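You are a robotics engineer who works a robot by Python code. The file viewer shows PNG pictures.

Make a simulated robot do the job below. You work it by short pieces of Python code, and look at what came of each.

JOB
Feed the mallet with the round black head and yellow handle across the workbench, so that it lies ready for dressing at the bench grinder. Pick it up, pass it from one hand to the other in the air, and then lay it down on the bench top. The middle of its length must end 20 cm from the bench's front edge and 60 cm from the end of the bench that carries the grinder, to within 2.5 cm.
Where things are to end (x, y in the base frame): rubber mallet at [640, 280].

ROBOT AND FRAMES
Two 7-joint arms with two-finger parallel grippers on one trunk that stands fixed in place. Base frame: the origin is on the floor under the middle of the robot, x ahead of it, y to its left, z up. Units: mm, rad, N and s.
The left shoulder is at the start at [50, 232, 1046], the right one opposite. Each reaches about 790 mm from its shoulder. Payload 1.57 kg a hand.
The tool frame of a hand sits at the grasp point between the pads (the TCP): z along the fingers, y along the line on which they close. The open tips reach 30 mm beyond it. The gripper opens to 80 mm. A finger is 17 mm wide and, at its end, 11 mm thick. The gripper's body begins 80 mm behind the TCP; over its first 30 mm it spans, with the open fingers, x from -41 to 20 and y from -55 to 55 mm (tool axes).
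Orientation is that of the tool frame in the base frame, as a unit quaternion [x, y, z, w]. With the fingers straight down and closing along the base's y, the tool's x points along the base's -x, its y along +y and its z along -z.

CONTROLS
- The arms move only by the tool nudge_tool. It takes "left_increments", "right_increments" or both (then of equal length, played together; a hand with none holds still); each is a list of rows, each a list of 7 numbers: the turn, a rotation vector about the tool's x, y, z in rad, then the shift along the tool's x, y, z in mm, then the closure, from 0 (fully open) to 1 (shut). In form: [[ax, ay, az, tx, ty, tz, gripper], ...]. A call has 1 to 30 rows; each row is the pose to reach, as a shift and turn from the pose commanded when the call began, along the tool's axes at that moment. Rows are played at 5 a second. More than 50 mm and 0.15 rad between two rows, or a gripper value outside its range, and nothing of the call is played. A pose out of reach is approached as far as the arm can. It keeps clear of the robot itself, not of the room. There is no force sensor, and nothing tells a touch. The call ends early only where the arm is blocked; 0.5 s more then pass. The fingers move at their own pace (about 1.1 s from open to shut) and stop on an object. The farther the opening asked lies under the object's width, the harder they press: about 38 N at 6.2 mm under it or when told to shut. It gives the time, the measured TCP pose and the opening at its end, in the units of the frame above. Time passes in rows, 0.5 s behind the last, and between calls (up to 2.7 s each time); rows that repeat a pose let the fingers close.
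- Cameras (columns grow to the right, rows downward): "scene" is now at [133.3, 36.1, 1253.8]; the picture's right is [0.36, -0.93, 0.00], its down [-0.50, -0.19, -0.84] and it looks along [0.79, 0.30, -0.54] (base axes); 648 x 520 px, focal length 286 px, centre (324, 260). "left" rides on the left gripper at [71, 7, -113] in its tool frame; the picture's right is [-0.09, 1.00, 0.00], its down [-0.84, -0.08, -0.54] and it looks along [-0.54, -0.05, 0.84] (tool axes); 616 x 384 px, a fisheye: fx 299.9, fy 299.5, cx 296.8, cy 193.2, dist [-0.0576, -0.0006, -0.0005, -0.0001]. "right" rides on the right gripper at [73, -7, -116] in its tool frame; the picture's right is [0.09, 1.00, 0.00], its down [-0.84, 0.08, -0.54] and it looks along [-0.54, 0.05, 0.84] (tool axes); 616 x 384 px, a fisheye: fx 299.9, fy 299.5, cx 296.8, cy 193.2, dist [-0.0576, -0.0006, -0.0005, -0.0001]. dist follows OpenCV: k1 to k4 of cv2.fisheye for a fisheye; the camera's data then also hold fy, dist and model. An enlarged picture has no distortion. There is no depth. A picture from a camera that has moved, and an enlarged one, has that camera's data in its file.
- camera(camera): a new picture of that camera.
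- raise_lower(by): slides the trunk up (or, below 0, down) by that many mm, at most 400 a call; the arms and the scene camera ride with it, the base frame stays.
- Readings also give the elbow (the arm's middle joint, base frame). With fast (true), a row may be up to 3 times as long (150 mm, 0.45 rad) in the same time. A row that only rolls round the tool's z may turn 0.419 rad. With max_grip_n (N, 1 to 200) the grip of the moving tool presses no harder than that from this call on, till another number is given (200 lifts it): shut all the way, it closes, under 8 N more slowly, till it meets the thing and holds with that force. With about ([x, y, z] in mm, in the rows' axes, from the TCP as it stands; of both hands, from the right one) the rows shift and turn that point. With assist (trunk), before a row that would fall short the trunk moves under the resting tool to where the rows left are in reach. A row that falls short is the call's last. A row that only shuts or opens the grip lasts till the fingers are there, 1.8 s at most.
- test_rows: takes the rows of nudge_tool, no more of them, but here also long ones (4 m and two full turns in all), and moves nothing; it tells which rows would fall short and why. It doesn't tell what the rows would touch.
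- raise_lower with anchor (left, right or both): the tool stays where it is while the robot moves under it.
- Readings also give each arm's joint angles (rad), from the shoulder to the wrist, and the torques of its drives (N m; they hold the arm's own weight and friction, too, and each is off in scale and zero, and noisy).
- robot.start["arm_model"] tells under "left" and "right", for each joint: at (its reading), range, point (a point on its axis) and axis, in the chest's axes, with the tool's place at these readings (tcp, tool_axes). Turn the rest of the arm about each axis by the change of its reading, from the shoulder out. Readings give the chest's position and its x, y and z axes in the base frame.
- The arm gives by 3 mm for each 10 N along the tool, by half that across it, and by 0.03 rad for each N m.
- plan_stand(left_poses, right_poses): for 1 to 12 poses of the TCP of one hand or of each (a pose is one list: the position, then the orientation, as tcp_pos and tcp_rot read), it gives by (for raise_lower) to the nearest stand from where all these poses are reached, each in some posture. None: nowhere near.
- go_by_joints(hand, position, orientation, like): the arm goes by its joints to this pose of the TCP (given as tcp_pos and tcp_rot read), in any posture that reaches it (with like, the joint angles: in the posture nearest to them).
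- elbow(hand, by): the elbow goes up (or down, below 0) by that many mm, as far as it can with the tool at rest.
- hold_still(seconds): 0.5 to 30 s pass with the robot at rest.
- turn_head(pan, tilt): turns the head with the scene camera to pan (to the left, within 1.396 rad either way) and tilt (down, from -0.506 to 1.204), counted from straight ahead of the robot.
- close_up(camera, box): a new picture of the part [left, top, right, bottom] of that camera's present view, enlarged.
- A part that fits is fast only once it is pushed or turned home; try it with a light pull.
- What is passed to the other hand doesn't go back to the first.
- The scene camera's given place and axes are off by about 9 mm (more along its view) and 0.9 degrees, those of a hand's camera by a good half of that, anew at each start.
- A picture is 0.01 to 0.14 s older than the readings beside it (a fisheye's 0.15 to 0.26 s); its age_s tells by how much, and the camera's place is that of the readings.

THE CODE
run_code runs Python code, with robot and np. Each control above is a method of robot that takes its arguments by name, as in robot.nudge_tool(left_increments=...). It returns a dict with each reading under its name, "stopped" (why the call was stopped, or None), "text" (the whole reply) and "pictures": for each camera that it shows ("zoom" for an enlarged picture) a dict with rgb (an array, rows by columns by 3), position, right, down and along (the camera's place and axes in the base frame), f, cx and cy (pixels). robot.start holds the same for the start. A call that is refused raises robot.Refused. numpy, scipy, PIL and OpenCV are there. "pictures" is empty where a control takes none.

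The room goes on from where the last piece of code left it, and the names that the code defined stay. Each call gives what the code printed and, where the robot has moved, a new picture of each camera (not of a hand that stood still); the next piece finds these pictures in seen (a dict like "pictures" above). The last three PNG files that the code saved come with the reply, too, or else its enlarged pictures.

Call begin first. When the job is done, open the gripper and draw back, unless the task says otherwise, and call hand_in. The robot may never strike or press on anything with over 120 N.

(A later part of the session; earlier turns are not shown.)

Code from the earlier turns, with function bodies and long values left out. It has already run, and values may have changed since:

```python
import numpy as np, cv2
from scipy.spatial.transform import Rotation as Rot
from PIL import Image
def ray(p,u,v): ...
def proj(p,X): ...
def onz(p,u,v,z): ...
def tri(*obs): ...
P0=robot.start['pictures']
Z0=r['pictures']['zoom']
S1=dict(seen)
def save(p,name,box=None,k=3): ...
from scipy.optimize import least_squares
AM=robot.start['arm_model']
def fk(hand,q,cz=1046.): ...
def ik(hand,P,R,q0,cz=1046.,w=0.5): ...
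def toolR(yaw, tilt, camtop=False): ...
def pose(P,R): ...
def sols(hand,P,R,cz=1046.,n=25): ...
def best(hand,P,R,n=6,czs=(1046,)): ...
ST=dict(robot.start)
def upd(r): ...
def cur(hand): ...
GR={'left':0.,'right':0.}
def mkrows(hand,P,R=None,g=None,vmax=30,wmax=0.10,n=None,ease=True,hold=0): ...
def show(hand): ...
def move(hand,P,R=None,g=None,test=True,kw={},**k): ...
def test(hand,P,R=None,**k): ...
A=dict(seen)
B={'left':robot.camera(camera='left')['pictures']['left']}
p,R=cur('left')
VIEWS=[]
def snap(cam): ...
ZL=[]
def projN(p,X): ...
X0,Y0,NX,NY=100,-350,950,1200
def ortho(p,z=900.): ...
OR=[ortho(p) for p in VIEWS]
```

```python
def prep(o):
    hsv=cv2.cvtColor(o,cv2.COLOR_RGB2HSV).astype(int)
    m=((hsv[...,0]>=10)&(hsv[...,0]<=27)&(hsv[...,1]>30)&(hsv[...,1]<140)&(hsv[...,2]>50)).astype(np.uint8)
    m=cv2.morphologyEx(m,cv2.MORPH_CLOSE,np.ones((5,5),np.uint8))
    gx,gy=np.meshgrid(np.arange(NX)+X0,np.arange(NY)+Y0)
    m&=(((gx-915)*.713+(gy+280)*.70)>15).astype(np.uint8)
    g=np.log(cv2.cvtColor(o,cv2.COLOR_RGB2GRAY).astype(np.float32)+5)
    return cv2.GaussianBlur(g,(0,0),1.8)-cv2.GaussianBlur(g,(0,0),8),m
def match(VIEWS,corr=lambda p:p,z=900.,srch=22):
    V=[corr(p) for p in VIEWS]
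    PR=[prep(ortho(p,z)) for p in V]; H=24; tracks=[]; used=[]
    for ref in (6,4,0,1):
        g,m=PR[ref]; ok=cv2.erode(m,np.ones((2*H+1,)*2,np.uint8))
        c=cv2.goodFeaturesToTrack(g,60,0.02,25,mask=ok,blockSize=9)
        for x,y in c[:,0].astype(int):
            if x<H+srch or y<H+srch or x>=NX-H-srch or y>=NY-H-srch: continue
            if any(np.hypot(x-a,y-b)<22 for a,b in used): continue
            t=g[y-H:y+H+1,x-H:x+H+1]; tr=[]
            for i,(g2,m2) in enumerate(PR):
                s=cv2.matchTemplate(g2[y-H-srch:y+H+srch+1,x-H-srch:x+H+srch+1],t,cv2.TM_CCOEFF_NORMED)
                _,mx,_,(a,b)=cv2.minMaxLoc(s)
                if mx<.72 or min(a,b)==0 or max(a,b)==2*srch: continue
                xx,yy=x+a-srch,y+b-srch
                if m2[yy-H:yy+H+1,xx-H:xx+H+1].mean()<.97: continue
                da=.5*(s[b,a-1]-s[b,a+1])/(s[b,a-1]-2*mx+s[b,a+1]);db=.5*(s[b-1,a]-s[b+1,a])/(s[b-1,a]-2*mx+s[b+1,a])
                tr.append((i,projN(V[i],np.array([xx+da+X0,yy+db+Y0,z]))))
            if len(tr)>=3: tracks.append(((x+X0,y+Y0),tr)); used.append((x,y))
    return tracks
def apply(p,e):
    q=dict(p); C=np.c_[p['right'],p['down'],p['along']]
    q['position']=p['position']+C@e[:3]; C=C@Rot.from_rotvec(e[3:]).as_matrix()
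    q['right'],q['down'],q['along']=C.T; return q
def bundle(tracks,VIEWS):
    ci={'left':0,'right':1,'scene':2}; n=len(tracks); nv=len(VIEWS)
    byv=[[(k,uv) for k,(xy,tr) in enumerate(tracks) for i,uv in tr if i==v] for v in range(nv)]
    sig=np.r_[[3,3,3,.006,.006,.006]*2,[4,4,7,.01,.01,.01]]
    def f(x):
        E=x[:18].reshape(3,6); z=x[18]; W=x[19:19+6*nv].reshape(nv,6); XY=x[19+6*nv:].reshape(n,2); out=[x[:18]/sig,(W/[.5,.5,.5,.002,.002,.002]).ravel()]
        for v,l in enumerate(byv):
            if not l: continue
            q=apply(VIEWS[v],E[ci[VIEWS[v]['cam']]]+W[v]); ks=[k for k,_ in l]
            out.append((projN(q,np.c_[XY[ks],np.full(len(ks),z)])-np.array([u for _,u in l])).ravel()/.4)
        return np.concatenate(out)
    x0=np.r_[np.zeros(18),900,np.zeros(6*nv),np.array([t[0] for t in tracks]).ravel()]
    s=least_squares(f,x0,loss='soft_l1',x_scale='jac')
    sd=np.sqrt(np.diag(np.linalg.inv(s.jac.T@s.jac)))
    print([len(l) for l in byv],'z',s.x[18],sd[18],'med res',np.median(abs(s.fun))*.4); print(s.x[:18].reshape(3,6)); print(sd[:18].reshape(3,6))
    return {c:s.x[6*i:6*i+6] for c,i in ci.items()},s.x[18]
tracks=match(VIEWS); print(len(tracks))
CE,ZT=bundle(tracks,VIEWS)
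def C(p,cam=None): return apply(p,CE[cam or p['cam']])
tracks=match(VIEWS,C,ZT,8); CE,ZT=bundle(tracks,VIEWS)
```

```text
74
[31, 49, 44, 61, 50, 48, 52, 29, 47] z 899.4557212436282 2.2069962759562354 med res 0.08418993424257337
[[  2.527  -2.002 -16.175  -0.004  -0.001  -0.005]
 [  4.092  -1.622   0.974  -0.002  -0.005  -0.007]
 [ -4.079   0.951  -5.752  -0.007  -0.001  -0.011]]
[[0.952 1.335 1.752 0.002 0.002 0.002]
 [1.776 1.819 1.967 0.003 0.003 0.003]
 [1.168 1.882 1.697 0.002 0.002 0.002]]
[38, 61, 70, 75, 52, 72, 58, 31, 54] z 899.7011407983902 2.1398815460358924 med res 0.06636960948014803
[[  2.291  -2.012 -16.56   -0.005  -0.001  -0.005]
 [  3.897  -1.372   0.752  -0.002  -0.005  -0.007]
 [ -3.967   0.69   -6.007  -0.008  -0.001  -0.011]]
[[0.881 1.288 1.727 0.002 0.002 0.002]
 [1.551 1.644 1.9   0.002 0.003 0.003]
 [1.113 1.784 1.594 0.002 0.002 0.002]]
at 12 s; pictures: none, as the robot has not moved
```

```python
Az,Bz,L0,L1,Zs=C(A['lz'],'left'),C(B['lz'],'left'),C(ZL[0],'left'),C(ZL[1],'left'),C(Z0,'scene')
p,R=cur('left')
for sy in (-1,1):
    for sx in (-1,1): print(sx,sy,proj(L1,p+R@[sx*6,sy*40,30]))
hole=tri((Bz,300,202),(Zs,335,404),(L0,27,247),(L1,198,91));print('hole',hole)
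ge=tri((Az,264,218),(Bz,313,341),(Zs,298,311),(L1,240,304),(L0,160,348));print('gripend',ge)
nk=tri((Az,287,483),(Bz,327,517),(Zs,247,178),(L1,277,538));print('necktop',nk)
# head corners and handle edges on planes
for n,q in [('h1',(213,470)),('h2',(360,458)),('h3',(368,535)),('h4',(221,548))]: print(n,onz(Az,*q,928))
print('butt',onz(Bz,299,171,915),onz(L1,200,51,915))
for n,cam,a,b,z in [('shaft near neck',L1,(258,515),(292,512),924),('shaft',L1,(232,370),(271,366),920),('collar',L1,(220,338),(270,334),920),('gripend',L1,(218,305),(262,300),920),('grip',L1,(183,190),(260,185),917),('butt',L1,(163,80),(242,76),915)]:
    pa,pb=onz(cam,*a,z),onz(cam,*b,z); print(n,(pa+pb)/2,np.linalg.norm(pa-pb))
z=robot.close_up(camera='scene',box=[250,200,360,315])['pictures']['zoom']
```

```text
-1 -1 [198.883 385.762]
1 -1 [192.454 359.733]
-1 1 [395.26 370.92]
1 1 [396.24 343.71]
hole (array([471.784, 292.864, 923.255]), [2.0, 0.5, 0.3, 1.5])
gripend (array([533.707, 357.085, 922.303]), [1.0, 1.1, 2.6, 0.2, 1.8])
necktop (array([652.258, 474.499, 929.243]), [1.4, 2.1, 2.1, 1.0])
h1 [674.588 432.052 928.   ]
h2 [608.129 497.219 928.   ]
h3 [660.638 561.981 928.   ]
h4 [740.897 487.121 928.   ]
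butt [459.567 284.309 915.   ] [462.499 284.562 915.   ]
shaft near neck [638.546 462.716 924.   ] 23.566477547504867
shaft [560.551 383.841 920.   ] 22.016300155982602
collar [547.332 369.622 920.   ] 26.91964974256058
gripend [534.052 356.688 920.   ] 22.811045801155835
grip [496.934 319.004 917.   ] 35.02139180983497
butt [469.111 290.059 915.   ] 32.272343441417256
at 12 s; pictures: 039_zoom.png
```

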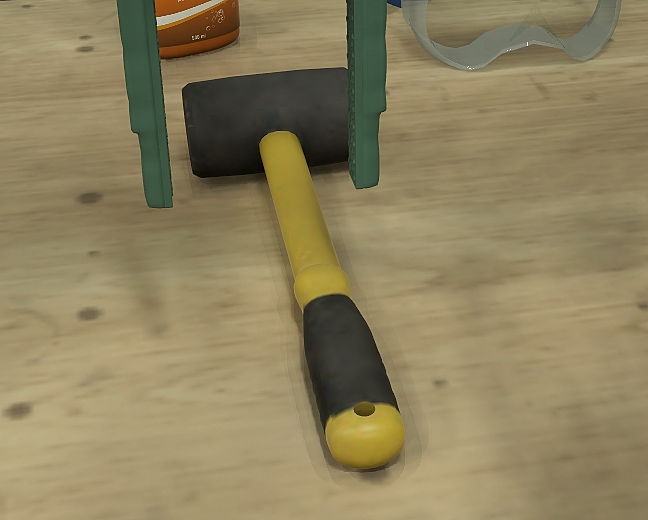

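```python
Zs2=C(z,'scene')
obs=[(Az,250,461),(Az,330,457),(Az,295,546),(Zs,235,129.5),(Zs,210,218),(Zs,290,201.5),(Zs2,265,73),(Zs2,225,175.5),(L1,310,513),(L1,235,520),(Bz,355,495),(Bz,290,499),(L0,345,457),(L0,350,532)]
def f(x):
    a=np.array([-np.sin(x[2]),np.cos(x[2]),0]); h=np.array([np.cos(x[2]),np.sin(x[2]),0]); c=np.array([669.5,493,900+x[1]+x[3]])+h*x[0]; out=[]
    for p,u,v in obs:
        o,d=ray(p,u,v); n=np.cross(d,a); n/=np.linalg.norm(n); out.append(abs((o-c)@n)-x[1])
    return out+[x[3]/2]
s=least_squares(f,[0,28,.785,0]); print(s.x,np.degrees(s.x[2]),np.array(s.fun))
hdir=np.array([638.5-469.1,462.7-290.1,0]);hdir/=np.linalg.norm(hdir); YAW0=np.degrees(np.arctan2(hdir[1],hdir[0])); print(YAW0)
HC=np.array([669.5,493,928])+hdir*s.x[0]; print(HC, (HC-[461.5,283,928])@hdir+s.x[1])
for yaw in (42,48,54,60):
  g=np.array([np.cos(np.radians(yaw)),np.sin(np.radians(yaw)),0])
  for th in (46,49,52):
    P=np.array([640,280,934])-75*g; R=toolR(yaw,th,True); out=[]
    for cz in (1046,1090):
        q,e=ik('right',P,R,np.array([1.68,-.137,-1.695,1.0,-1.96,.87,.8]),cz,w=.05); out.append((round(e,1),q.round(2)))
    print(yaw,th,out,robot.plan_stand(right_poses=[pose(P,R)])['text'][:30])
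```

```text
[-0.8   28.784  0.792 -3.622] 45.38494281009022 [ 0.062 -1.572  2.753 -1.294  0.703 -0.621 -0.31   0.511  0.057 -1.414
  1.843  1.813 -0.553 -1.074 -1.811]
45.53608521685557
[668.94  492.429 928.   ] 323.55438931221727
42 46 [(np.float64(0.0), array([ 1.66, -0.35, -1.58,  0.72, -1.81,  0.86,  0.46])), (np.float64(0.0), array([ 1.58, -0.35, -1.65,  0.73, -1.86,  0.78,  0.5 ]))] by: None
42 49 [(np.float64(0.0), array([ 1.66, -0.31, -1.62,  0.81, -1.86,  0.8 ,  0.55])), (np.float64(0.0), array([ 1.58, -0.31, -1.68,  0.81, -1.92,  0.73,  0.6 ]))] by: 0.0
42 52 [(np.float64(0.0), array([ 1.66, -0.27, -1.65,  0.88, -1.93,  0.74,  0.64])), (np.float64(0.0), array([ 1.58, -0.28, -1.71,  0.88, -2.  ,  0.68,  0.7 ]))] by: 0.0
48 46 [(np.float64(0.0), array([ 1.63, -0.32, -1.52,  0.69, -1.73,  0.84,  0.24])), (np.float64(0.0), array([ 1.55, -0.32, -1.58,  0.7 , -1.77,  0.77,  0.27]))] by: None
48 49 [(np.float64(0.0), array([ 1.62, -0.28, -1.56,  0.78, -1.78,  0.78,  0.32])), (np.float64(0.0), array([ 1.55, -0.28, -1.62,  0.79, -1.82,  0.7 ,  0.35]))] by: 0.0
48 52 [(np.float64(0.0), array([ 1.62, -0.24, -1.59,  0.86, -1.82,  0.71,  0.4 ])), (np.float64(0.0), array([ 1.55, -0.24, -1.66,  0.85, -1.87,  0.64,  0.44]))] by: 0.0
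54 46 [(np.float64(0.0), array([ 1.6 , -0.32, -1.44,  0.62, -1.66,  0.86, -0.01])), (np.float64(0.0), array([ 1.52, -0.32, -1.48,  0.63, -1.68,  0.79, -0.  ]))] by: None
54 49 [(np.float64(0.0), array([ 1.58, -0.27, -1.47,  0.71, -1.68,  0.79,  0.06])), (np.float64(0.0), array([ 1.51, -0.27, -1.52,  0.72, -1.71,  0.72,  0.06]))] by: None
54 52 [(np.float64(0.0), array([ 1.57, -0.23, -1.49,  0.79, -1.71,  0.72,  0.12])), (np.float64(0.0), array([ 1.5 , -0.23, -1.55,  0.79, -1.74,  0.65,  0.12]))] by: 0.0
60 46 [(np.float64(0.0), array([ 1.58, -0.37, -1.33,  0.46, -1.57,  0.9 , -0.3 ])), (np.float64(0.0), array([ 1.49, -0.36, -1.36,  0.48, -1.6 ,  0.83, -0.31]))] by: None
60 49 [(np.float64(0.0), array([ 1.55, -0.3 , -1.35,  0.59, -1.59,  0.84, -0.23])), (np.float64(0.0), array([ 1.47, -0.29, -1.39,  0.59, -1.61,  0.77, -0.25]))] by: None
60 52 [(np.float64(0.0), array([ 1.53, -0.25, -1.37,  0.68, -1.61,  0.77, -0.19])), (np.float64(0.0), array([ 1.45, -0.25, -1.41,  0.67, -1.63,  0.7 , -0.22]))] by: None
at 12 s; pictures: scene
```

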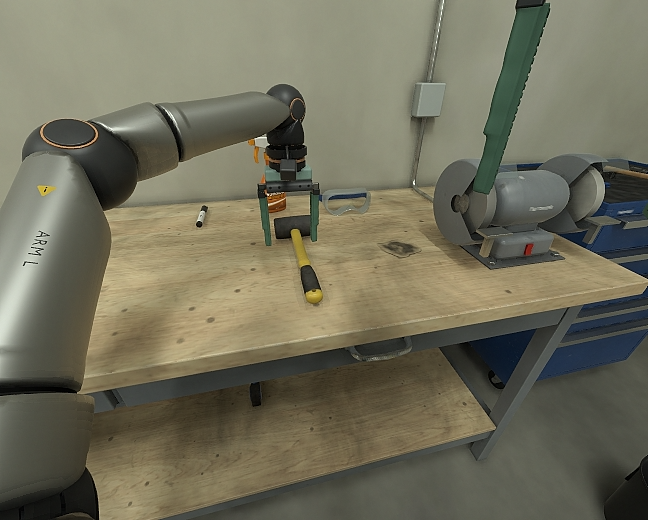

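```python
RL=toolR(YAW0,25)
XL=HC-110*hdir; XL[2]=920
PG=XL-RL[:,2]*(13/np.cos(np.radians(25)))
print(XL,PG)
test('left',PG,RL)
q=np.array(ST['left_joint angles'])
for P,R in [(PG,RL),(PG+[0,0,100],RL),([540,350,1030],toolR(0,25)),([520,310,1030],toolR(-55,25)),([510,290,1030],toolR(-110,25))]:
    q,e=ik('left',np.array(P),R,q,1046,w=.05); print(q,round(e,1),fk('left',q)[2][3])
r=move('left',PG-RL[:,2]*60,RL)
zz=robot.close_up(camera='left',box=[150,0,450,310])['pictures']['zoom']
```

```text
[591.889 413.923 920.   ] [587.643 409.597 933.   ]
7 every row is in reach
[-0.979  2.43   0.781  1.239  1.7   -1.212  1.207] 0.0 [ 250.825  413.606 1163.748]
[-0.868  2.501  0.844  1.061  1.79  -1.409  1.048] 0.0 [ 245.68   395.987 1194.291]
[-0.762  2.219  0.974  1.49   1.824 -1.303  0.466] 0.0 [ 190.038  456.898 1176.366]
[-0.937  2.187  1.195  1.345  2.127 -1.436 -0.59 ] 0.0 [ 203.817  461.661 1149.84 ]
[-1.125  2.444  1.335  0.9    2.254 -1.867 -1.604] 0.0 [ 266.997  406.375 1144.393]
stopped: None err [ 1.219 -0.299 -0.478]
left pos [571.1 391.2 986.9] z [ 0.299  0.302 -0.905] y [-0.711  0.703  0.   ] w 80.1 
  q [-0.843, 2.447, 0.777, 1.293, 1.752, -1.314, 1.211] tau [11.37, 3.59, 3.66, -2.31, -0.25, 0.16, 0.03] elbow [235.3, 411.0, 1194.5] chest 1044.6
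at 14 s; pictures: scene, left, 055_zoom.png
```

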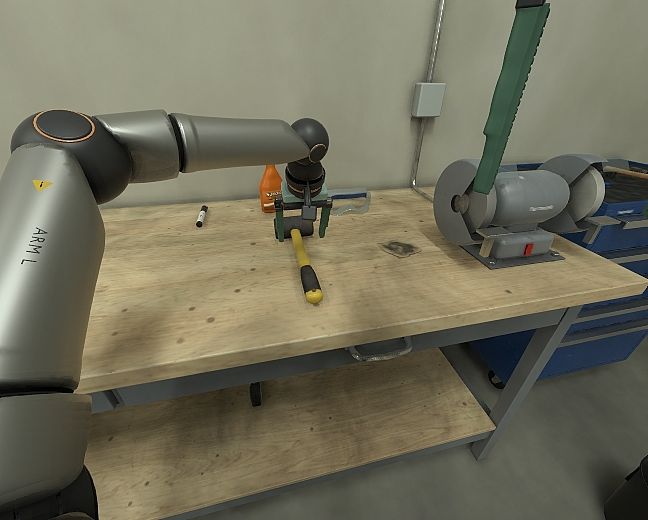

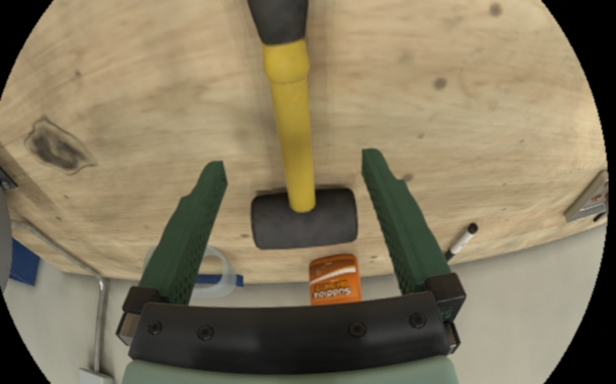

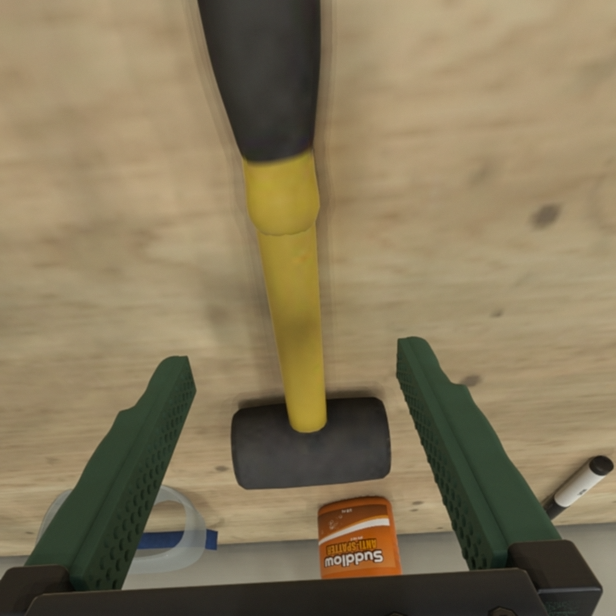

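```python
def hv(y): return np.array([np.cos(np.radians(y)),np.sin(np.radians(y)),0])
def margin(hand,q):
    rg=np.array(AM[hand]['range']); m=np.minimum(q-rg[:,0],rg[:,1]-q); return round(m.min(),2),int(m.argmin())+1
def ikm(hand,P,R,q0,cz=1046.):
    rg=np.array(AM[hand]['range'])
    def f(q):
        p,r,_=fk(hand,q,cz); m=np.minimum(q-rg[:,0],rg[:,1]-q)
        return np.r_[p-P,200*Rot.from_matrix(r@R.T).as_rotvec(),.05*(q-q0),2*np.maximum(0,.5-m)]
    s=least_squares(f,np.clip(q0,rg[:,0]+.02,rg[:,1]-.02),bounds=(rg[:,0]+.01,rg[:,1]-.01))
    return s.x,np.linalg.norm(s.fun[:6])
for P in ([470,280,1060],[490,270,1060],[490,300,1060],[450,250,1080],[500,250,1100]):
  for yaw in (-100,-115):
    P=np.array(P,float)
    ql,el=ikm('left',P,toolR(yaw,25),np.array([-1,2.3,1.3,1.1,2.2,-1.7,-1.5]))
    qr,er=ikm('right',P+55*hv(yaw),toolR(yaw+180,50,True),np.array([1.7,0,-1.6,1.,-1.7,.8,0]))
    print(P,yaw,'L',ql.round(2),round(el,1),margin('left',ql),'R',qr.round(2),round(er,1),margin('right',qr))
```

```text
[ 470.  280. 1060.] -100 L [-0.81  2.34  0.99  1.21  2.47 -1.69 -1.38] 0.0 (np.float64(0.23), 2) R [ 1.94 -0.07 -1.57  1.15 -1.06  0.84 -0.21] 0.0 (np.float64(0.34), 2)
[ 470.  280. 1060.] -115 L [-0.86  2.42  0.98  1.08  2.5  -1.81 -1.66] 0.0 (np.float64(0.14), 2) R [ 1.99 -0.06 -1.57  1.33 -1.45  0.81  0.39] 0.0 (np.float64(0.34), 2)
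[ 490.  270. 1060.] -100 L [-0.87  2.41  1.02  1.1   2.48 -1.7  -1.4 ] 0.0 (np.float64(0.15), 2) R [ 1.92 -0.06 -1.56  1.08 -1.02  0.87 -0.3 ] 0.0 (np.float64(0.34), 2)
[ 490.  270. 1060.] -115 L [-0.92  2.5   1.01  0.96  2.51 -1.83 -1.69] 0.0 (np.float64(0.06), 2) R [ 1.97 -0.05 -1.57  1.29 -1.41  0.82  0.3 ] 0.0 (np.float64(0.35), 2)
[ 490.  300. 1060.] -100 L [-0.86  2.39  0.97  1.04  2.48 -1.74 -1.48] 0.0 (np.float64(0.17), 2) R [ 1.92 -0.18 -1.57  0.94 -1.    0.88 -0.33] 0.0 (np.float64(0.22), 2)
[ 490.  300. 1060.] -115 L [-0.91  2.49  0.97  0.89  2.5  -1.88 -1.77] 0.0 (np.float64(0.08), 2) R [ 1.97 -0.16 -1.57  1.16 -1.39  0.82  0.27] 0.0 (np.float64(0.24), 2)
[ 450.  250. 1080.] -100 L [-0.77  2.33  1.06  1.31  2.48 -1.69 -1.25] 0.0 (np.float64(0.23), 2) R [ 1.99  0.06 -1.55  1.32 -1.07  0.84 -0.13] 0.0 (np.float64(0.46), 2)
[ 450.  250. 1080.] -115 L [-0.81  2.41  1.05  1.2   2.51 -1.8  -1.53] 0.0 (np.float64(0.15), 2) R [ 2.07  0.05 -1.56  1.49 -1.42  0.82  0.45] 0.0 (np.float64(0.45), 2)
[ 500.  250. 1100.] -100 L [-0.88  2.53  1.1   0.93  2.49 -1.81 -1.37] 0.0 (np.float64(0.04), 2) R [ 2.   -0.04 -1.56  1.   -0.91  0.96 -0.37] 0.0 (np.float64(0.36), 2)
[ 500.  250. 1100.] -115 L [-1.05  2.56  1.44  0.82  2.26 -2.   -1.55] 5.7 (np.float64(0.01), 2) R [ 2.05 -0.01 -1.57  1.23 -1.26  0.86  0.19] 0.0 (np.float64(0.39), 2)
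at 14 s; pictures: none, as the robot has not moved
```

```python
r=move('left',PG,RL,vmax=15)
zz=robot.close_up(camera='left',box=[150,0,450,310])['pictures']['zoom']
zs=robot.close_up(camera='scene',box=[250,190,360,315])['pictures']['zoom']
```

```text
stopped: None err [ 0.157 -0.697  0.1  ]
left pos [587.8 408.9 933.1] z [ 0.296  0.303 -0.906] y [-0.717  0.697 -0.001] w 80.1 
  q [-0.962, 2.443, 0.749, 1.239, 1.724, -1.201, 1.211] tau [11.66, 2.53, 3.66, -2.11, -0.25, 0.19, 0.03] elbow [250.7, 409.4, 1164.9] chest 1044.6
at 16 s; pictures: scene, left, 058_zoom.png, 059_zoom.png
```

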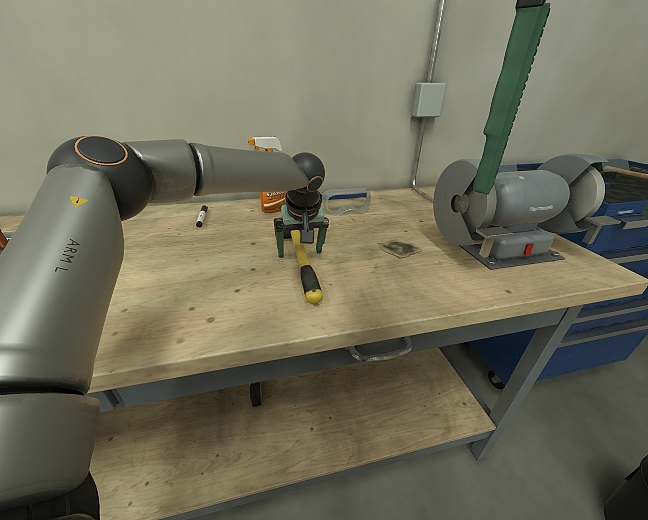

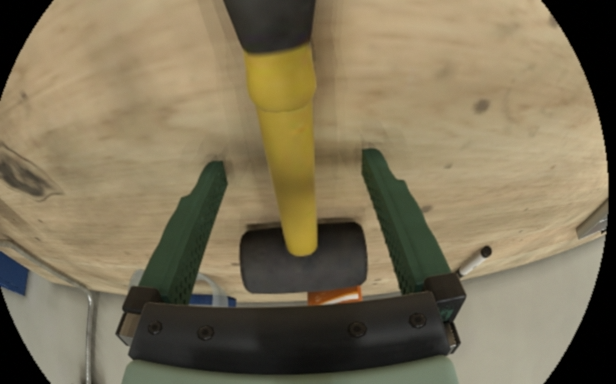

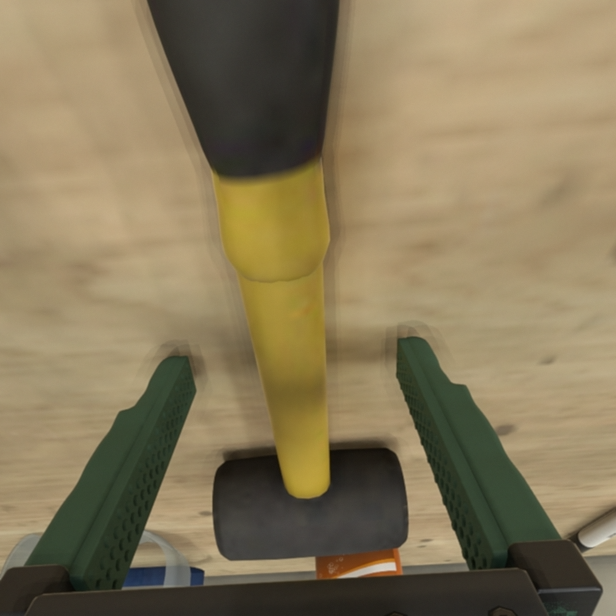

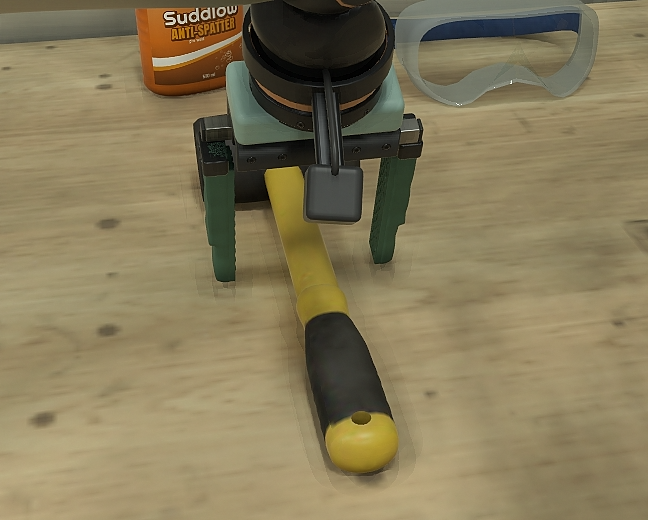

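```python
def grip(hand,g,hold=1,**kw):
    r=upd(robot.nudge_tool(**{hand+'_increments':[[0,0,0,0,0,0,g]]*hold},**kw)); GR[hand]=g; print(r['stopped']); show(hand); return r
PRE=dict(seen); PREz=zz; PREpose=cur('left')
grip('left',0.6); grip('left',1.0,hold=3)
G0=robot.close_up(camera='left',box=[150,0,450,310])['pictures']['zoom']; G0pose=cur('left')
r=move('left',PG+[0,0,25],RL,vmax=8)
G1=robot.close_up(camera='left',box=[150,0,450,310])['pictures']['zoom']
zs=robot.close_up(camera='scene',box=[250,190,360,315])['pictures']['zoom']
```

```text
None
left pos [587.7 409.1 932.7] z [ 0.296  0.303 -0.906] y [-0.717  0.697 -0.001] w 31.9 
  q [-0.962, 2.443, 0.749, 1.241, 1.723, -1.201, 1.211] tau [12.26, 3.11, 3.75, -2.28, -0.18, 0.11, -0.01] elbow [250.7, 409.4, 1164.9] chest 1044.6
None
left pos [587.6 409.1 932.7] z [ 0.296  0.303 -0.906] y [-0.717  0.697 -0.001] w 22.6 
  q [-0.962, 2.443, 0.749, 1.239, 1.723, -1.201, 1.211] tau [12.32, 3.25, 3.97, -2.27, -0.16, 0.24, -0.01] elbow [250.7, 409.4, 1164.9] chest 1044.6
stopped: None err [-0.743 -0.697  1.2  ]
left pos [586.9 408.9 959.2] z [ 0.297  0.299 -0.907] y [-0.709  0.705  0.   ] w 22.6 
  q [-0.925, 2.452, 0.763, 1.211, 1.749, -1.248, 1.164] tau [14.9, 4.06, 4.8, -3.23, -0.76, 0.35, -0.03] elbow [246.9, 407.8, 1176.4] chest 1044.6
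at 19 s; pictures: scene, left, 063_zoom.png, 065_zoom.png, 066_zoom.png
```

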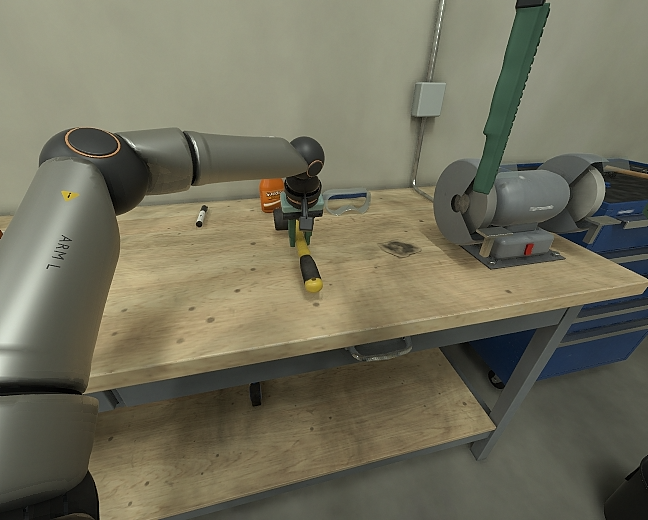

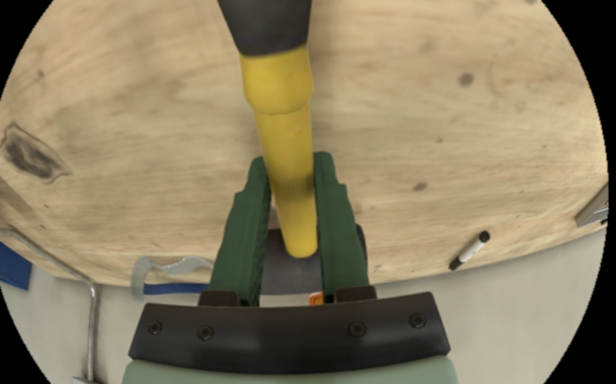

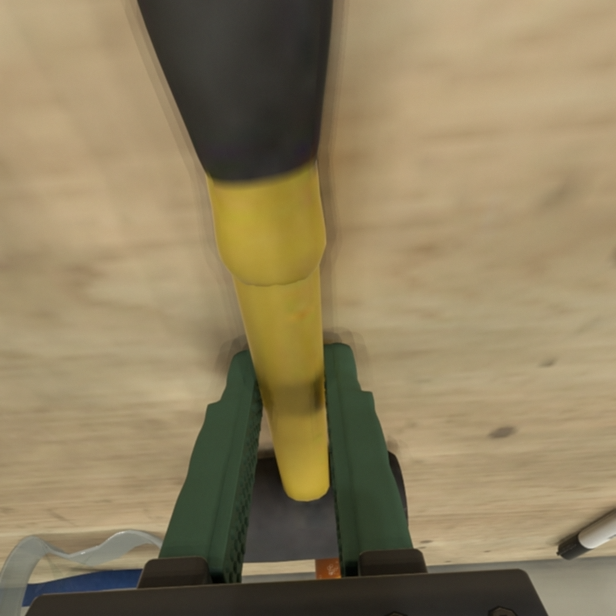

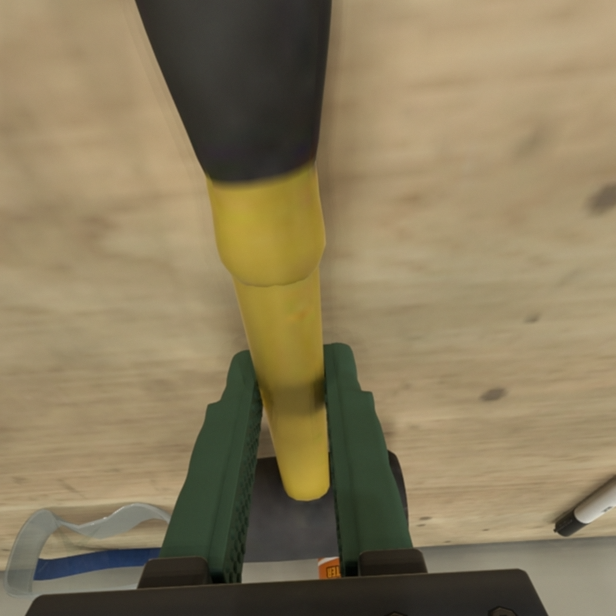

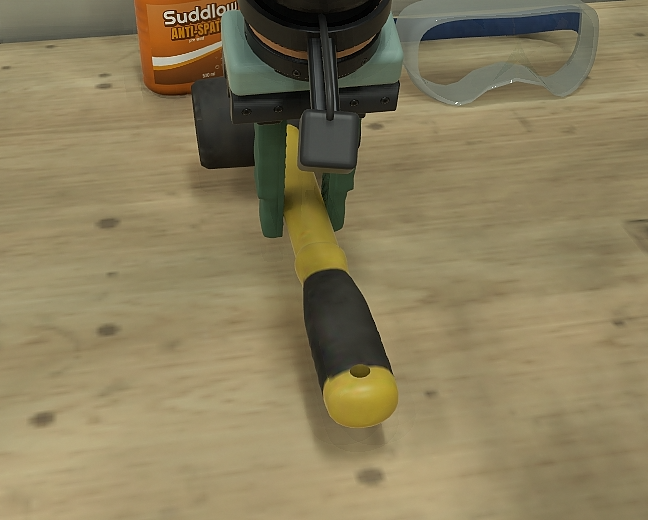

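```python
# mallet model in left tool frame
p,R=G0pose
MH=R.T@(np.array([HC[0],HC[1],926.])-p); MB=R.T@(np.array([461.5,283,911.])-p); print(MH,MB)
MH[1]=0;MB[1]=0
r=move('left',[560,385,1030],RL,vmax=18)
for P,yaw in [([510,330,1050],-25)]:
    r=test('left',P,toolR(yaw,25),wmax=.08)
    if 'every row' in r['text']: move('left',P,toolR(yaw,25),wmax=.08)
G2=robot.close_up(camera='left',box=[150,0,450,310])['pictures']['zoom']
test('left',[475,285,1050],toolR(-100,25),wmax=.08)
```

```text
[-102.646   -0.242   55.394] [170.718   2.556 -55.877]
stopped: None err [-0.7  0.1 -0.9]
left pos [ 559.3  385.1 1029.1] z [ 0.3    0.302 -0.905] y [-0.715  0.699 -0.004] w 0.0 
  q [-0.78, 2.45, 0.822, 1.283, 1.766, -1.415, 1.197] tau [11.63, 3.05, 3.69, -2.07, -0.24, 0.11, 0.03] elbow [225.1, 409.3, 1199.4] chest 1045.1
24 every row is in reach
stopped: None err [ 0.8  1.6 -0.4]
left pos [ 510.8  331.6 1049.6] z [ 0.382 -0.18  -0.906] y [ 0.421  0.907 -0.003] w 0.0 
  q [-0.71, 2.15, 1.012, 1.513, 1.995, -1.351, 0.007] tau [8.69, 4.87, 4.89, -1.56, 0.17, 0.27, -0.05] elbow [171.3, 466.8, 1173.1] chest 1045.0
25 every row is in reach
at 26 s; pictures: scene, left, 071_zoom.png
```

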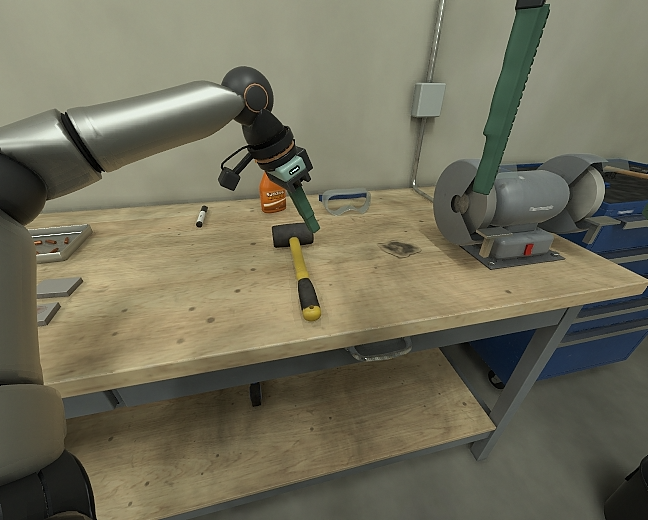

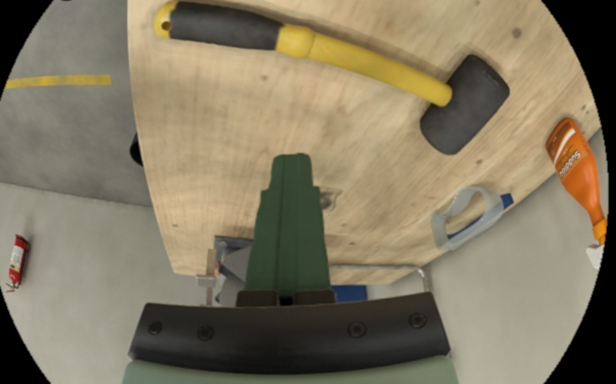

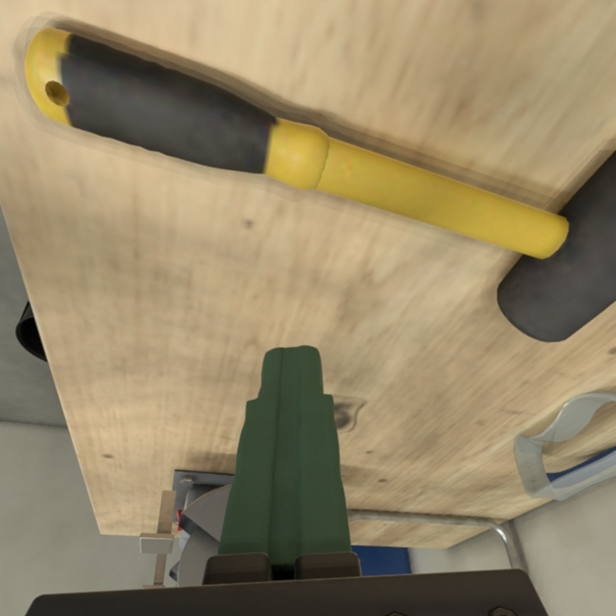

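```python
V1=C(seen['left'],'left'); G2c=C(G2,'left'); SC=C(seen['scene'],'scene')
grip('left',0.0)
r=move('left',[480,320,1040],toolR(45,10),wmax=.13)
V2=robot.close_up(camera='left',box=[150,0,450,310])['pictures']['zoom']
zs=robot.close_up(camera='scene',box=[250,200,360,330])['pictures']['zoom']
# weight from torques
q=np.array([-0.925,2.452,0.763,1.211,1.749,-1.248,1.164])
def axes(hand,q,cz=1046.):
    m=AM[hand]; R=np.eye(3); out=[]
    for i in range(7):
        a=np.array(m['axis'][i]);a=a/np.linalg.norm(a); out.append(R@a); R=R@Rot.from_rotvec(a*(q[i]-m['at'][i])).as_matrix()
    return np.array(out),fk(hand,q,cz)[2]
ax,pt=axes('left',q)
dt=np.array([14.9,4.06,4.8,-3.23,-.76,.35,-.03])-np.array([11.7,3.2,3.7,-2.2,-.24,.16,.02])
for d in (30,45,60,75):
    c=HC-d*hdir; J=np.array([ax[i]@np.cross((c-pt[i])/1000,[0,0,1]) for i in range(7)]); W=J@dt/(J@J); print(d,W,J*W,dt)
```

```text
None
left pos [ 510.7  331.6 1049.5] z [ 0.382 -0.182 -0.906] y [ 0.421  0.907 -0.005] w 80.0 
  q [-0.71, 2.149, 1.012, 1.513, 1.997, -1.353, 0.005] tau [9.16, 5.35, 4.67, -1.47, 0.1, 0.33, -0.01] elbow [171.3, 466.8, 1173.1] chest 1045.0
stopped: None err [ 0.3 -0.9  2.4]
left pos [ 480.3  319.1 1042.4] z [ 0.122  0.123 -0.985] y [-0.704  0.71   0.002] w 80.0 
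  q [-0.653, 2.409, 0.85, 1.471, 2.032, -1.583, 1.286] tau [9.43, 4.18, 3.89, -2.51, 0.05, -0.07, 0.01] elbow [198.1, 422.1, 1219.9] chest 1044.8
30 5.130532841667673 [ 3.068  0.738  1.197 -1.131 -0.785  0.355 -0.   ] [ 3.2   0.86  1.1  -1.03 -0.52  0.19 -0.05]
45 5.245909255086432 [ 3.082  0.72   1.223 -1.128 -0.734  0.332  0.   ] [ 3.2   0.86  1.1  -1.03 -0.52  0.19 -0.05]
60 5.362909924868506 [ 3.094  0.702  1.25  -1.125 -0.68   0.308  0.   ] [ 3.2   0.86  1.1  -1.03 -0.52  0.19 -0.05]
75 5.481152046592981 [ 3.105  0.682  1.277 -1.12  -0.623  0.283  0.   ] [ 3.2   0.86  1.1  -1.03 -0.52  0.19 -0.05]
at 30 s; pictures: scene, left, 076_zoom.png, 077_zoom.png
```

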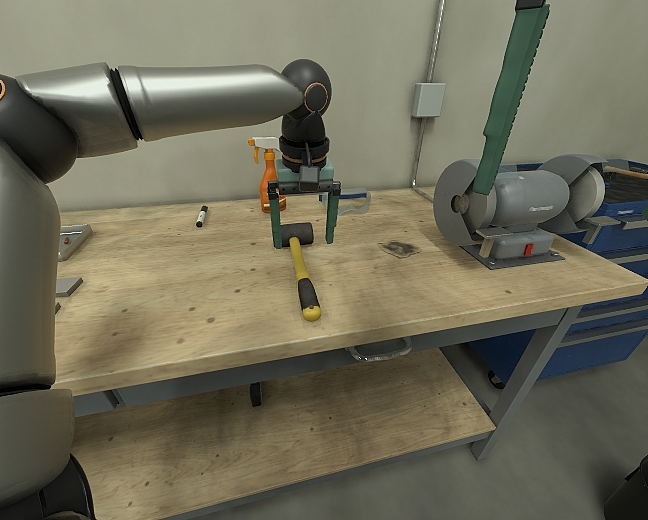

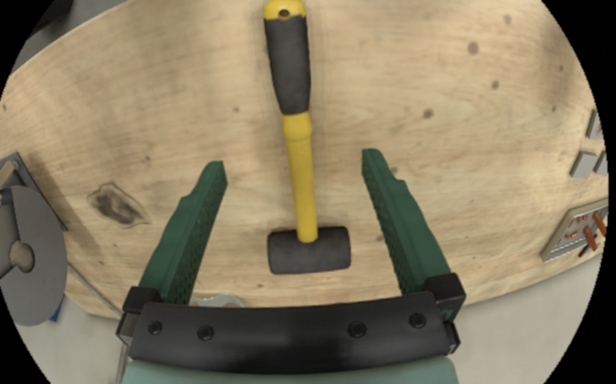

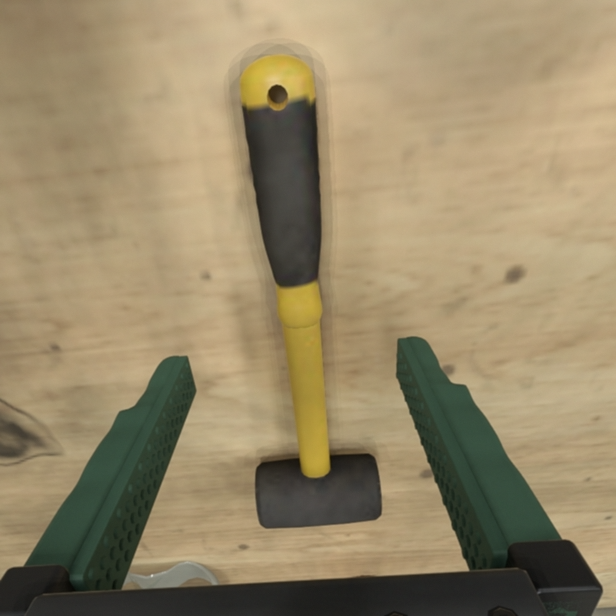

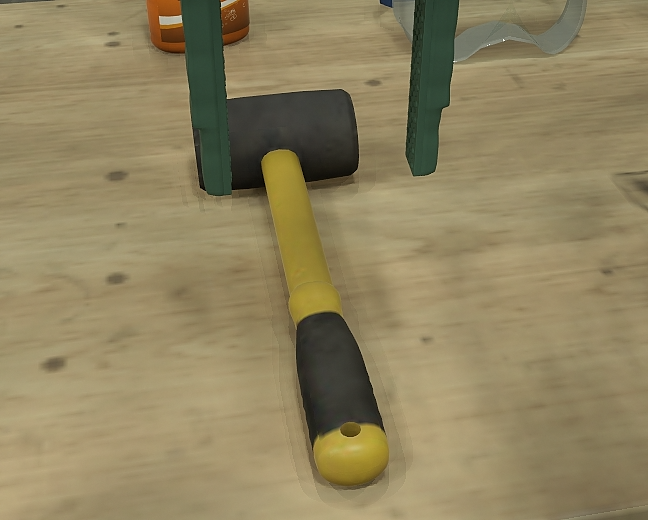

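```python
V2c=C(V2,'left'); zsc=C(zs,'scene')
hole2=tri((V2c,277,96),(G2c,57,93),(zsc,350,429));print('hole',hole2)
ge2=tri((V2c,298,286),(zsc,320,312),(G2c,268,147));print('gripend',ge2)
nk2=tri((V2c,316,477),(zsc,280,150));print('necktop',nk2)
print('shift',hole2[0]-hole[0],ge2[0]-ge[0],nk2[0]-nk[0])
# shaft centre line from two views (planes through the camera)
def plane(p,a,b):
    o,d1=ray(p,*a);_,d2=ray(p,*b);n=np.cross(d1,d2);n/=np.linalg.norm(n);return o,n
def midplane(p,e1,e2):
    o,n1=plane(p,*e1);_,n2=plane(p,*e2)
    if n1@n2<0:n2=-n2
    n=n1+n2;return o,n/np.linalg.norm(n),np.arccos(n1@n2)
pl1=midplane(V2c,[(286,335),(300,460)],[(321,333),(330,460)])
pl2=midplane(G2c,[(345,142),(545,211)],[(335,194),(520,253)])
dd=np.cross(pl1[1],pl2[1]);dd/=np.linalg.norm(dd);dd*=np.sign(dd[0]);print(dd)
for d in (30,70,110,150):
    c=nk2[0]-dd*(d-28)
    X=np.linalg.solve(np.array([pl1[1],pl2[1],dd]),[pl1[1]@pl1[0],pl2[1]@pl2[0],dd@c]); print(d,X,[np.linalg.norm(np.cross(X-pl[0],dd))*pl[2] for pl in (pl1,pl2)])
Image.fromarray(np.hstack([G0['rgb'][300:560,180:440],G1['rgb'][300:560,180:440]])).resize((1560,780),Image.BICUBIC).save('a.png')
```

```text
hole (array([430.078, 269.873, 923.399]), [1.3, 1.8, 0.8])
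gripend (array([492.393, 332.028, 923.875]), [0.8, 2.2, 2.8])
necktop (array([606.112, 442.127, 935.956]), [1.9, 1.9])
shift [-41.707 -22.991   0.143] [-41.314 -25.057   1.572] [-46.146 -32.372   6.713]
[0.705 0.7   0.115]
30 [603.302 442.32  934.611] [np.float64(20.579872692967818), np.float64(22.278298596926536)]
70 [575.119 414.31  930.01 ] [np.float64(20.579872692967818), np.float64(22.278298596926536)]
110 [546.936 386.3   925.409] [np.float64(20.57987269296784), np.float64(22.27829859692656)]
150 [518.754 358.289 920.808] [np.float64(20.579872692967825), np.float64(22.278298596926554)]
at 30 s; pictures: a.png
```

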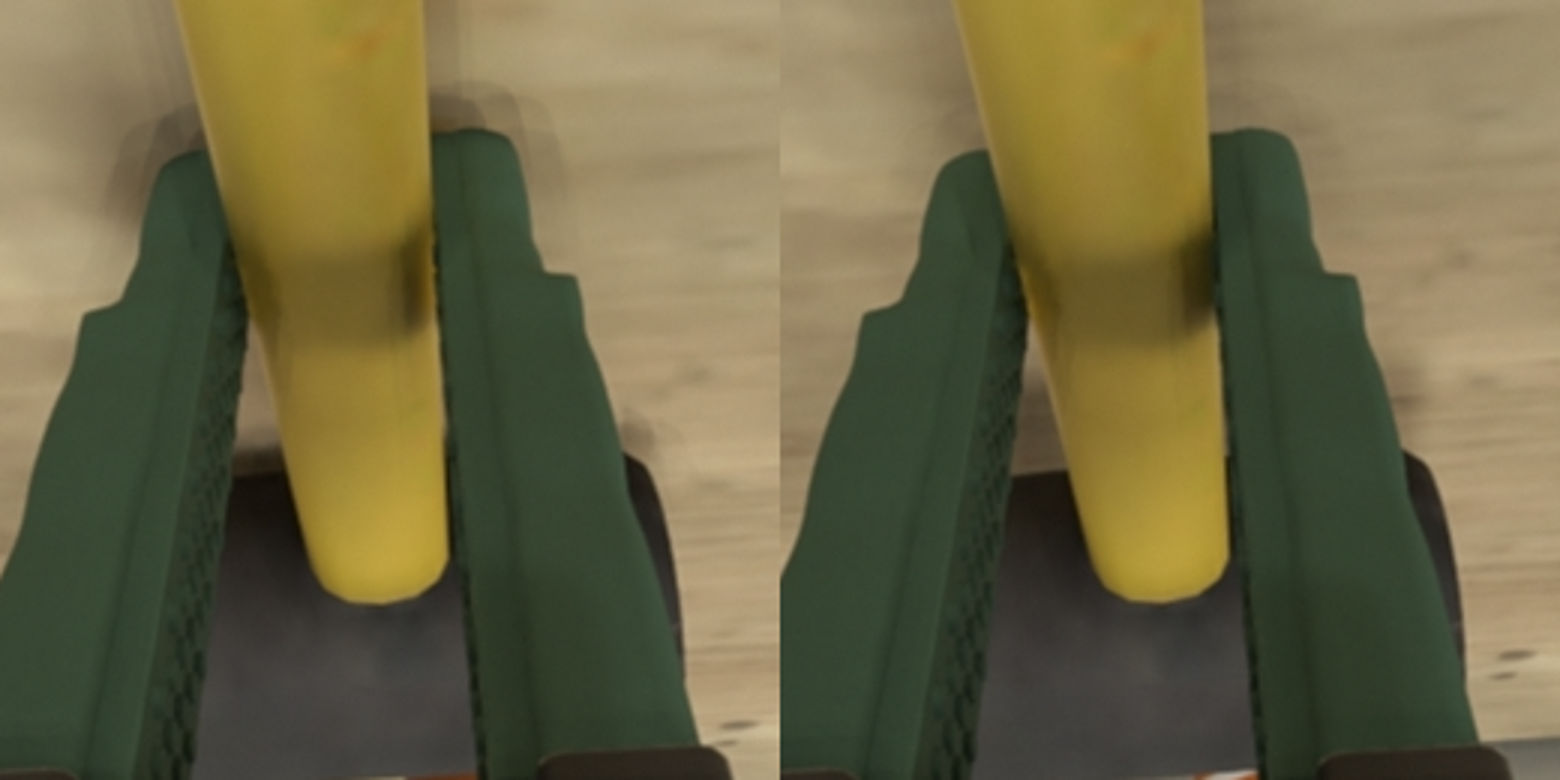

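```python
pa=onz(V2c,303.5,334,918); pb=onz(V2c,315,460,924); pbutt=onz(V2c,278,80,914)
hdir=(pb-pbutt)*[1,1,0]; hdir/=np.linalg.norm(hdir); YAW1=np.degrees(np.arctan2(hdir[1],hdir[0])); print(pa,pb,pbutt,YAW1)
hn,hf=onz(V2c,316,456,926),onz(V2c,320,525,926); print(hn,hf,(hn+hf)/2)
HC=hole2[0]+hdir*np.linalg.norm((np.array([668.94,492.43])-hole[0][:2])); HC[2]=926; print(HC)
# keep the lateral place from the near view
side=np.array([-hdir[1],hdir[0],0]); HC=HC+side*((pb-HC)@side); print(HC)
RL=toolR(YAW1,25)
XL=HC-100*hdir; XL[2]=920
PG=XL-RL[:,2]*(11/np.cos(np.radians(25))); print(PG)
r=move('left',PG-RL[:,2]*50,RL)
r=move('left',PG,RL,vmax=12)
zz=robot.close_up(camera='left',box=[150,0,450,310])['pictures']['zoom']
zs=robot.close_up(camera='scene',box=[250,200,360,330])['pictures']['zoom']
```

```text
[518.678 358.088 918.   ] [601.163 439.706 924.   ] [427.426 266.509 914.   ] 44.91083463671824
[595.256 435.468 926.   ] [667.549 504.04  926.   ] [631.402 469.754 926.   ]
[628.751 467.929 926.   ]
[629.111 467.567 926.   ]
[554.658 393.345 931.   ]
stopped: None err [ 0.807  0.973 -0.415]
left pos [540.5 379.4 975.9] z [ 0.298  0.297 -0.907] y [-0.707  0.707 -0.001] w 80.0 
  q [-0.759, 2.384, 0.721, 1.499, 1.721, -1.293, 1.326] tau [10.81, 3.41, 4.0, -2.17, -0.24, 0.11, -0.03] elbow [214.5, 426.7, 1196.6] chest 1044.8
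stopped: None err [-1.058 -1.645 -0.9  ]
left pos [553.6 391.7 930.1] z [ 0.304  0.301 -0.904] y [-0.707  0.708 -0.002] w 80.0 
  q [-0.855, 2.382, 0.691, 1.47, 1.672, -1.189, 1.339] tau [10.5, 4.02, 3.81, -2.3, -0.16, 0.15, 0.0] elbow [231.5, 426.7, 1178.7] chest 1044.8
at 34 s; pictures: scene, left, 081_zoom.png, 082_zoom.png
```

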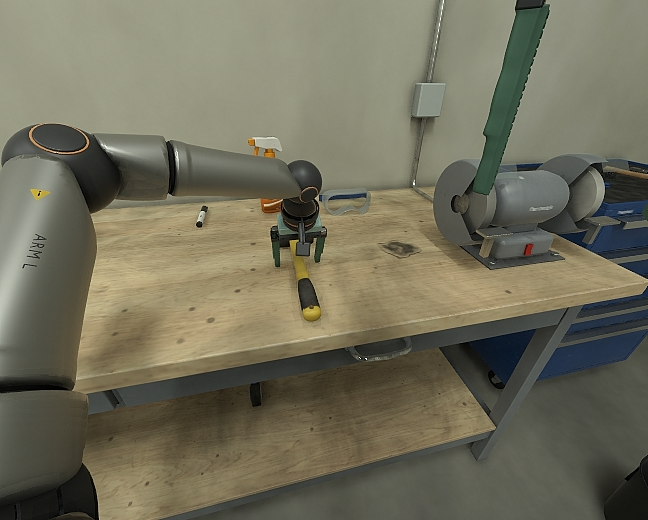

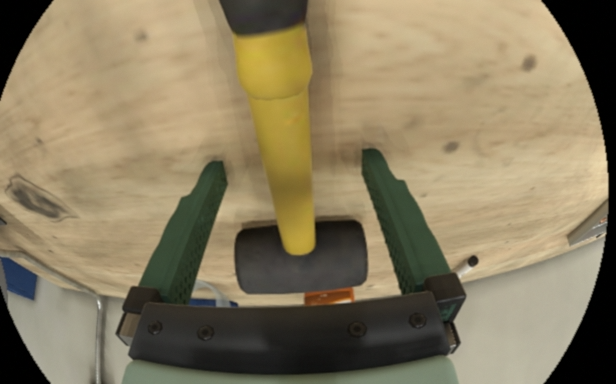

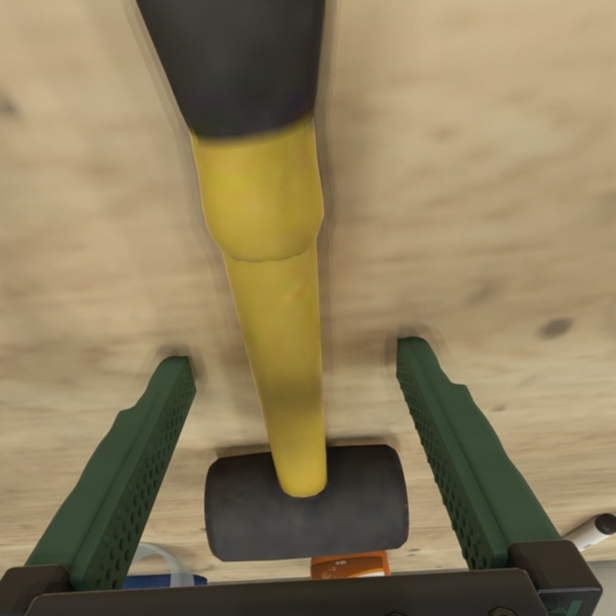

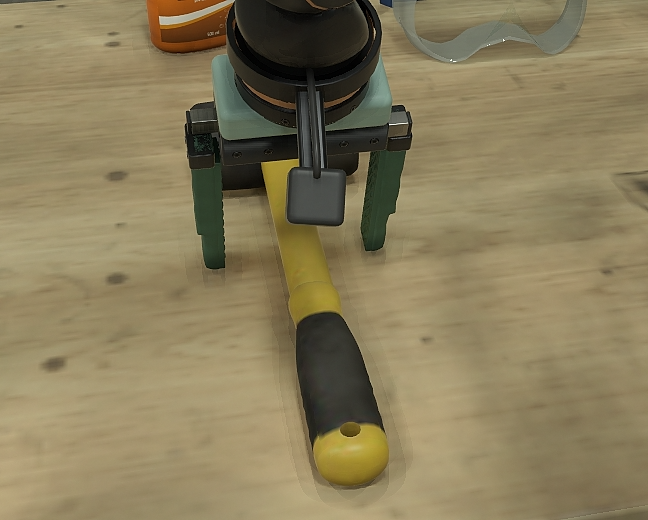

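```python
def feat(cam='left'):
    p=robot.close_up(camera=cam,box=[150,0,450,310])['pictures']['zoom']
    hsv=cv2.cvtColor(p['rgb'],cv2.COLOR_RGB2HSV).astype(int)
    m=((hsv[...,0]>=18)&(hsv[...,0]<=32)&(hsv[...,1]>140)&(hsv[...,2]>70)).astype(np.uint8)
    n,lab,st,_=cv2.connectedComponentsWithStats(m); 
    if n<2: return p,None
    k=1+st[1:,4].argmax(); x,y,w,h,a=st[k]
    return p,(int(x),int(y),int(x+w),int(y+h),int(a))
side=np.array([-hdir[1],hdir[0],0])
r=move('left',cur('left')[0]-side*1.0+[0,0,.7]+hdir*1.5,RL)
grip('left',0.6); grip('left',1.0,hold=3)
G0,f0=feat(); G0pose=cur('left'); print(f0)
Pb=cur('left')[0]
r=move('left',Pb+[0,0,12],RL,vmax=5); print(feat()[1])
upd(robot.hold_still(seconds=4)); print(ST['left_width'],feat()[1])
def jog(hand,amp,n=12,dirn=(0,0,1)):
    p,R=cur(hand); d=R.T@np.array(dirn,float)*amp
    rows=[[0,0,0]+[float(x) for x in d*(i%2==0)]+[GR[hand]] for i in range(n)]
    return upd(robot.nudge_tool(**{hand+'_increments':rows}))
for amp in (4,8,12):
    jog('left',amp); G1,f1=feat(); print(amp,ST['left_width'],f1,cur('left')[0])
    if f1 is None or abs(f1[3]-f0[3])>4: break
```

```text
stopped: None err [0.332 0.249 1.7  ]
left pos [555.7 392.3 932.5] z [ 0.297  0.298 -0.907] y [-0.706  0.708  0.001] w 80.0 
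  q [-0.862, 2.389, 0.696, 1.449, 1.688, -1.197, 1.321] tau [11.15, 2.91, 3.89, -1.86, -0.27, 0.13, 0.03] elbow [230.0, 422.9, 1181.8] chest 1044.7
None
left pos [555.5 392.5 932.1] z [ 0.297  0.3   -0.907] y [-0.707  0.707  0.003] w 32.3 
  q [-0.862, 2.389, 0.696, 1.45, 1.686, -1.197, 1.321] tau [11.29, 4.02, 4.04, -2.2, -0.2, 0.07, 0.0] elbow [230.3, 425.8, 1179.8] chest 1044.8
None
left pos [555.4 392.5 932.1] z [ 0.297  0.3   -0.907] y [-0.707  0.707  0.003] w 22.8 
  q [-0.862, 2.389, 0.696, 1.45, 1.686, -1.197, 1.321] tau [11.25, 3.67, 4.16, -2.23, -0.18, 0.13, 0.01] elbow [229.9, 422.9, 1182.6] chest 1044.8
(192, 102, 330, 495, 31359)
stopped: None err [ 0.8  1.6 -1.5]
left pos [556.2 394.1 942.6] z [ 0.296  0.296 -0.908] y [-0.708  0.707 -0.   ] w 22.7 
  q [-0.843, 2.391, 0.703, 1.436, 1.703, -1.218, 1.302] tau [13.83, 3.86, 5.06, -3.02, -0.8, 0.33, 0.01] elbow [227.7, 422.9, 1185.7] chest 1044.7
(191, 102, 330, 495, 31213)
22.7 (190, 102, 330, 495, 31196)
4 22.7 (190, 102, 330, 495, 31155) [556.3 394.3 943.6]
8 22.7 (190, 103, 330, 495, 31120) [555.8 393.9 942.7]
12 22.7 (190, 102, 330, 494, 31118) [555.2 394.  943.1]
at 51 s; pictures: scene, left, 093_zoom.png, 095_zoom.png, 097_zoom.png
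```

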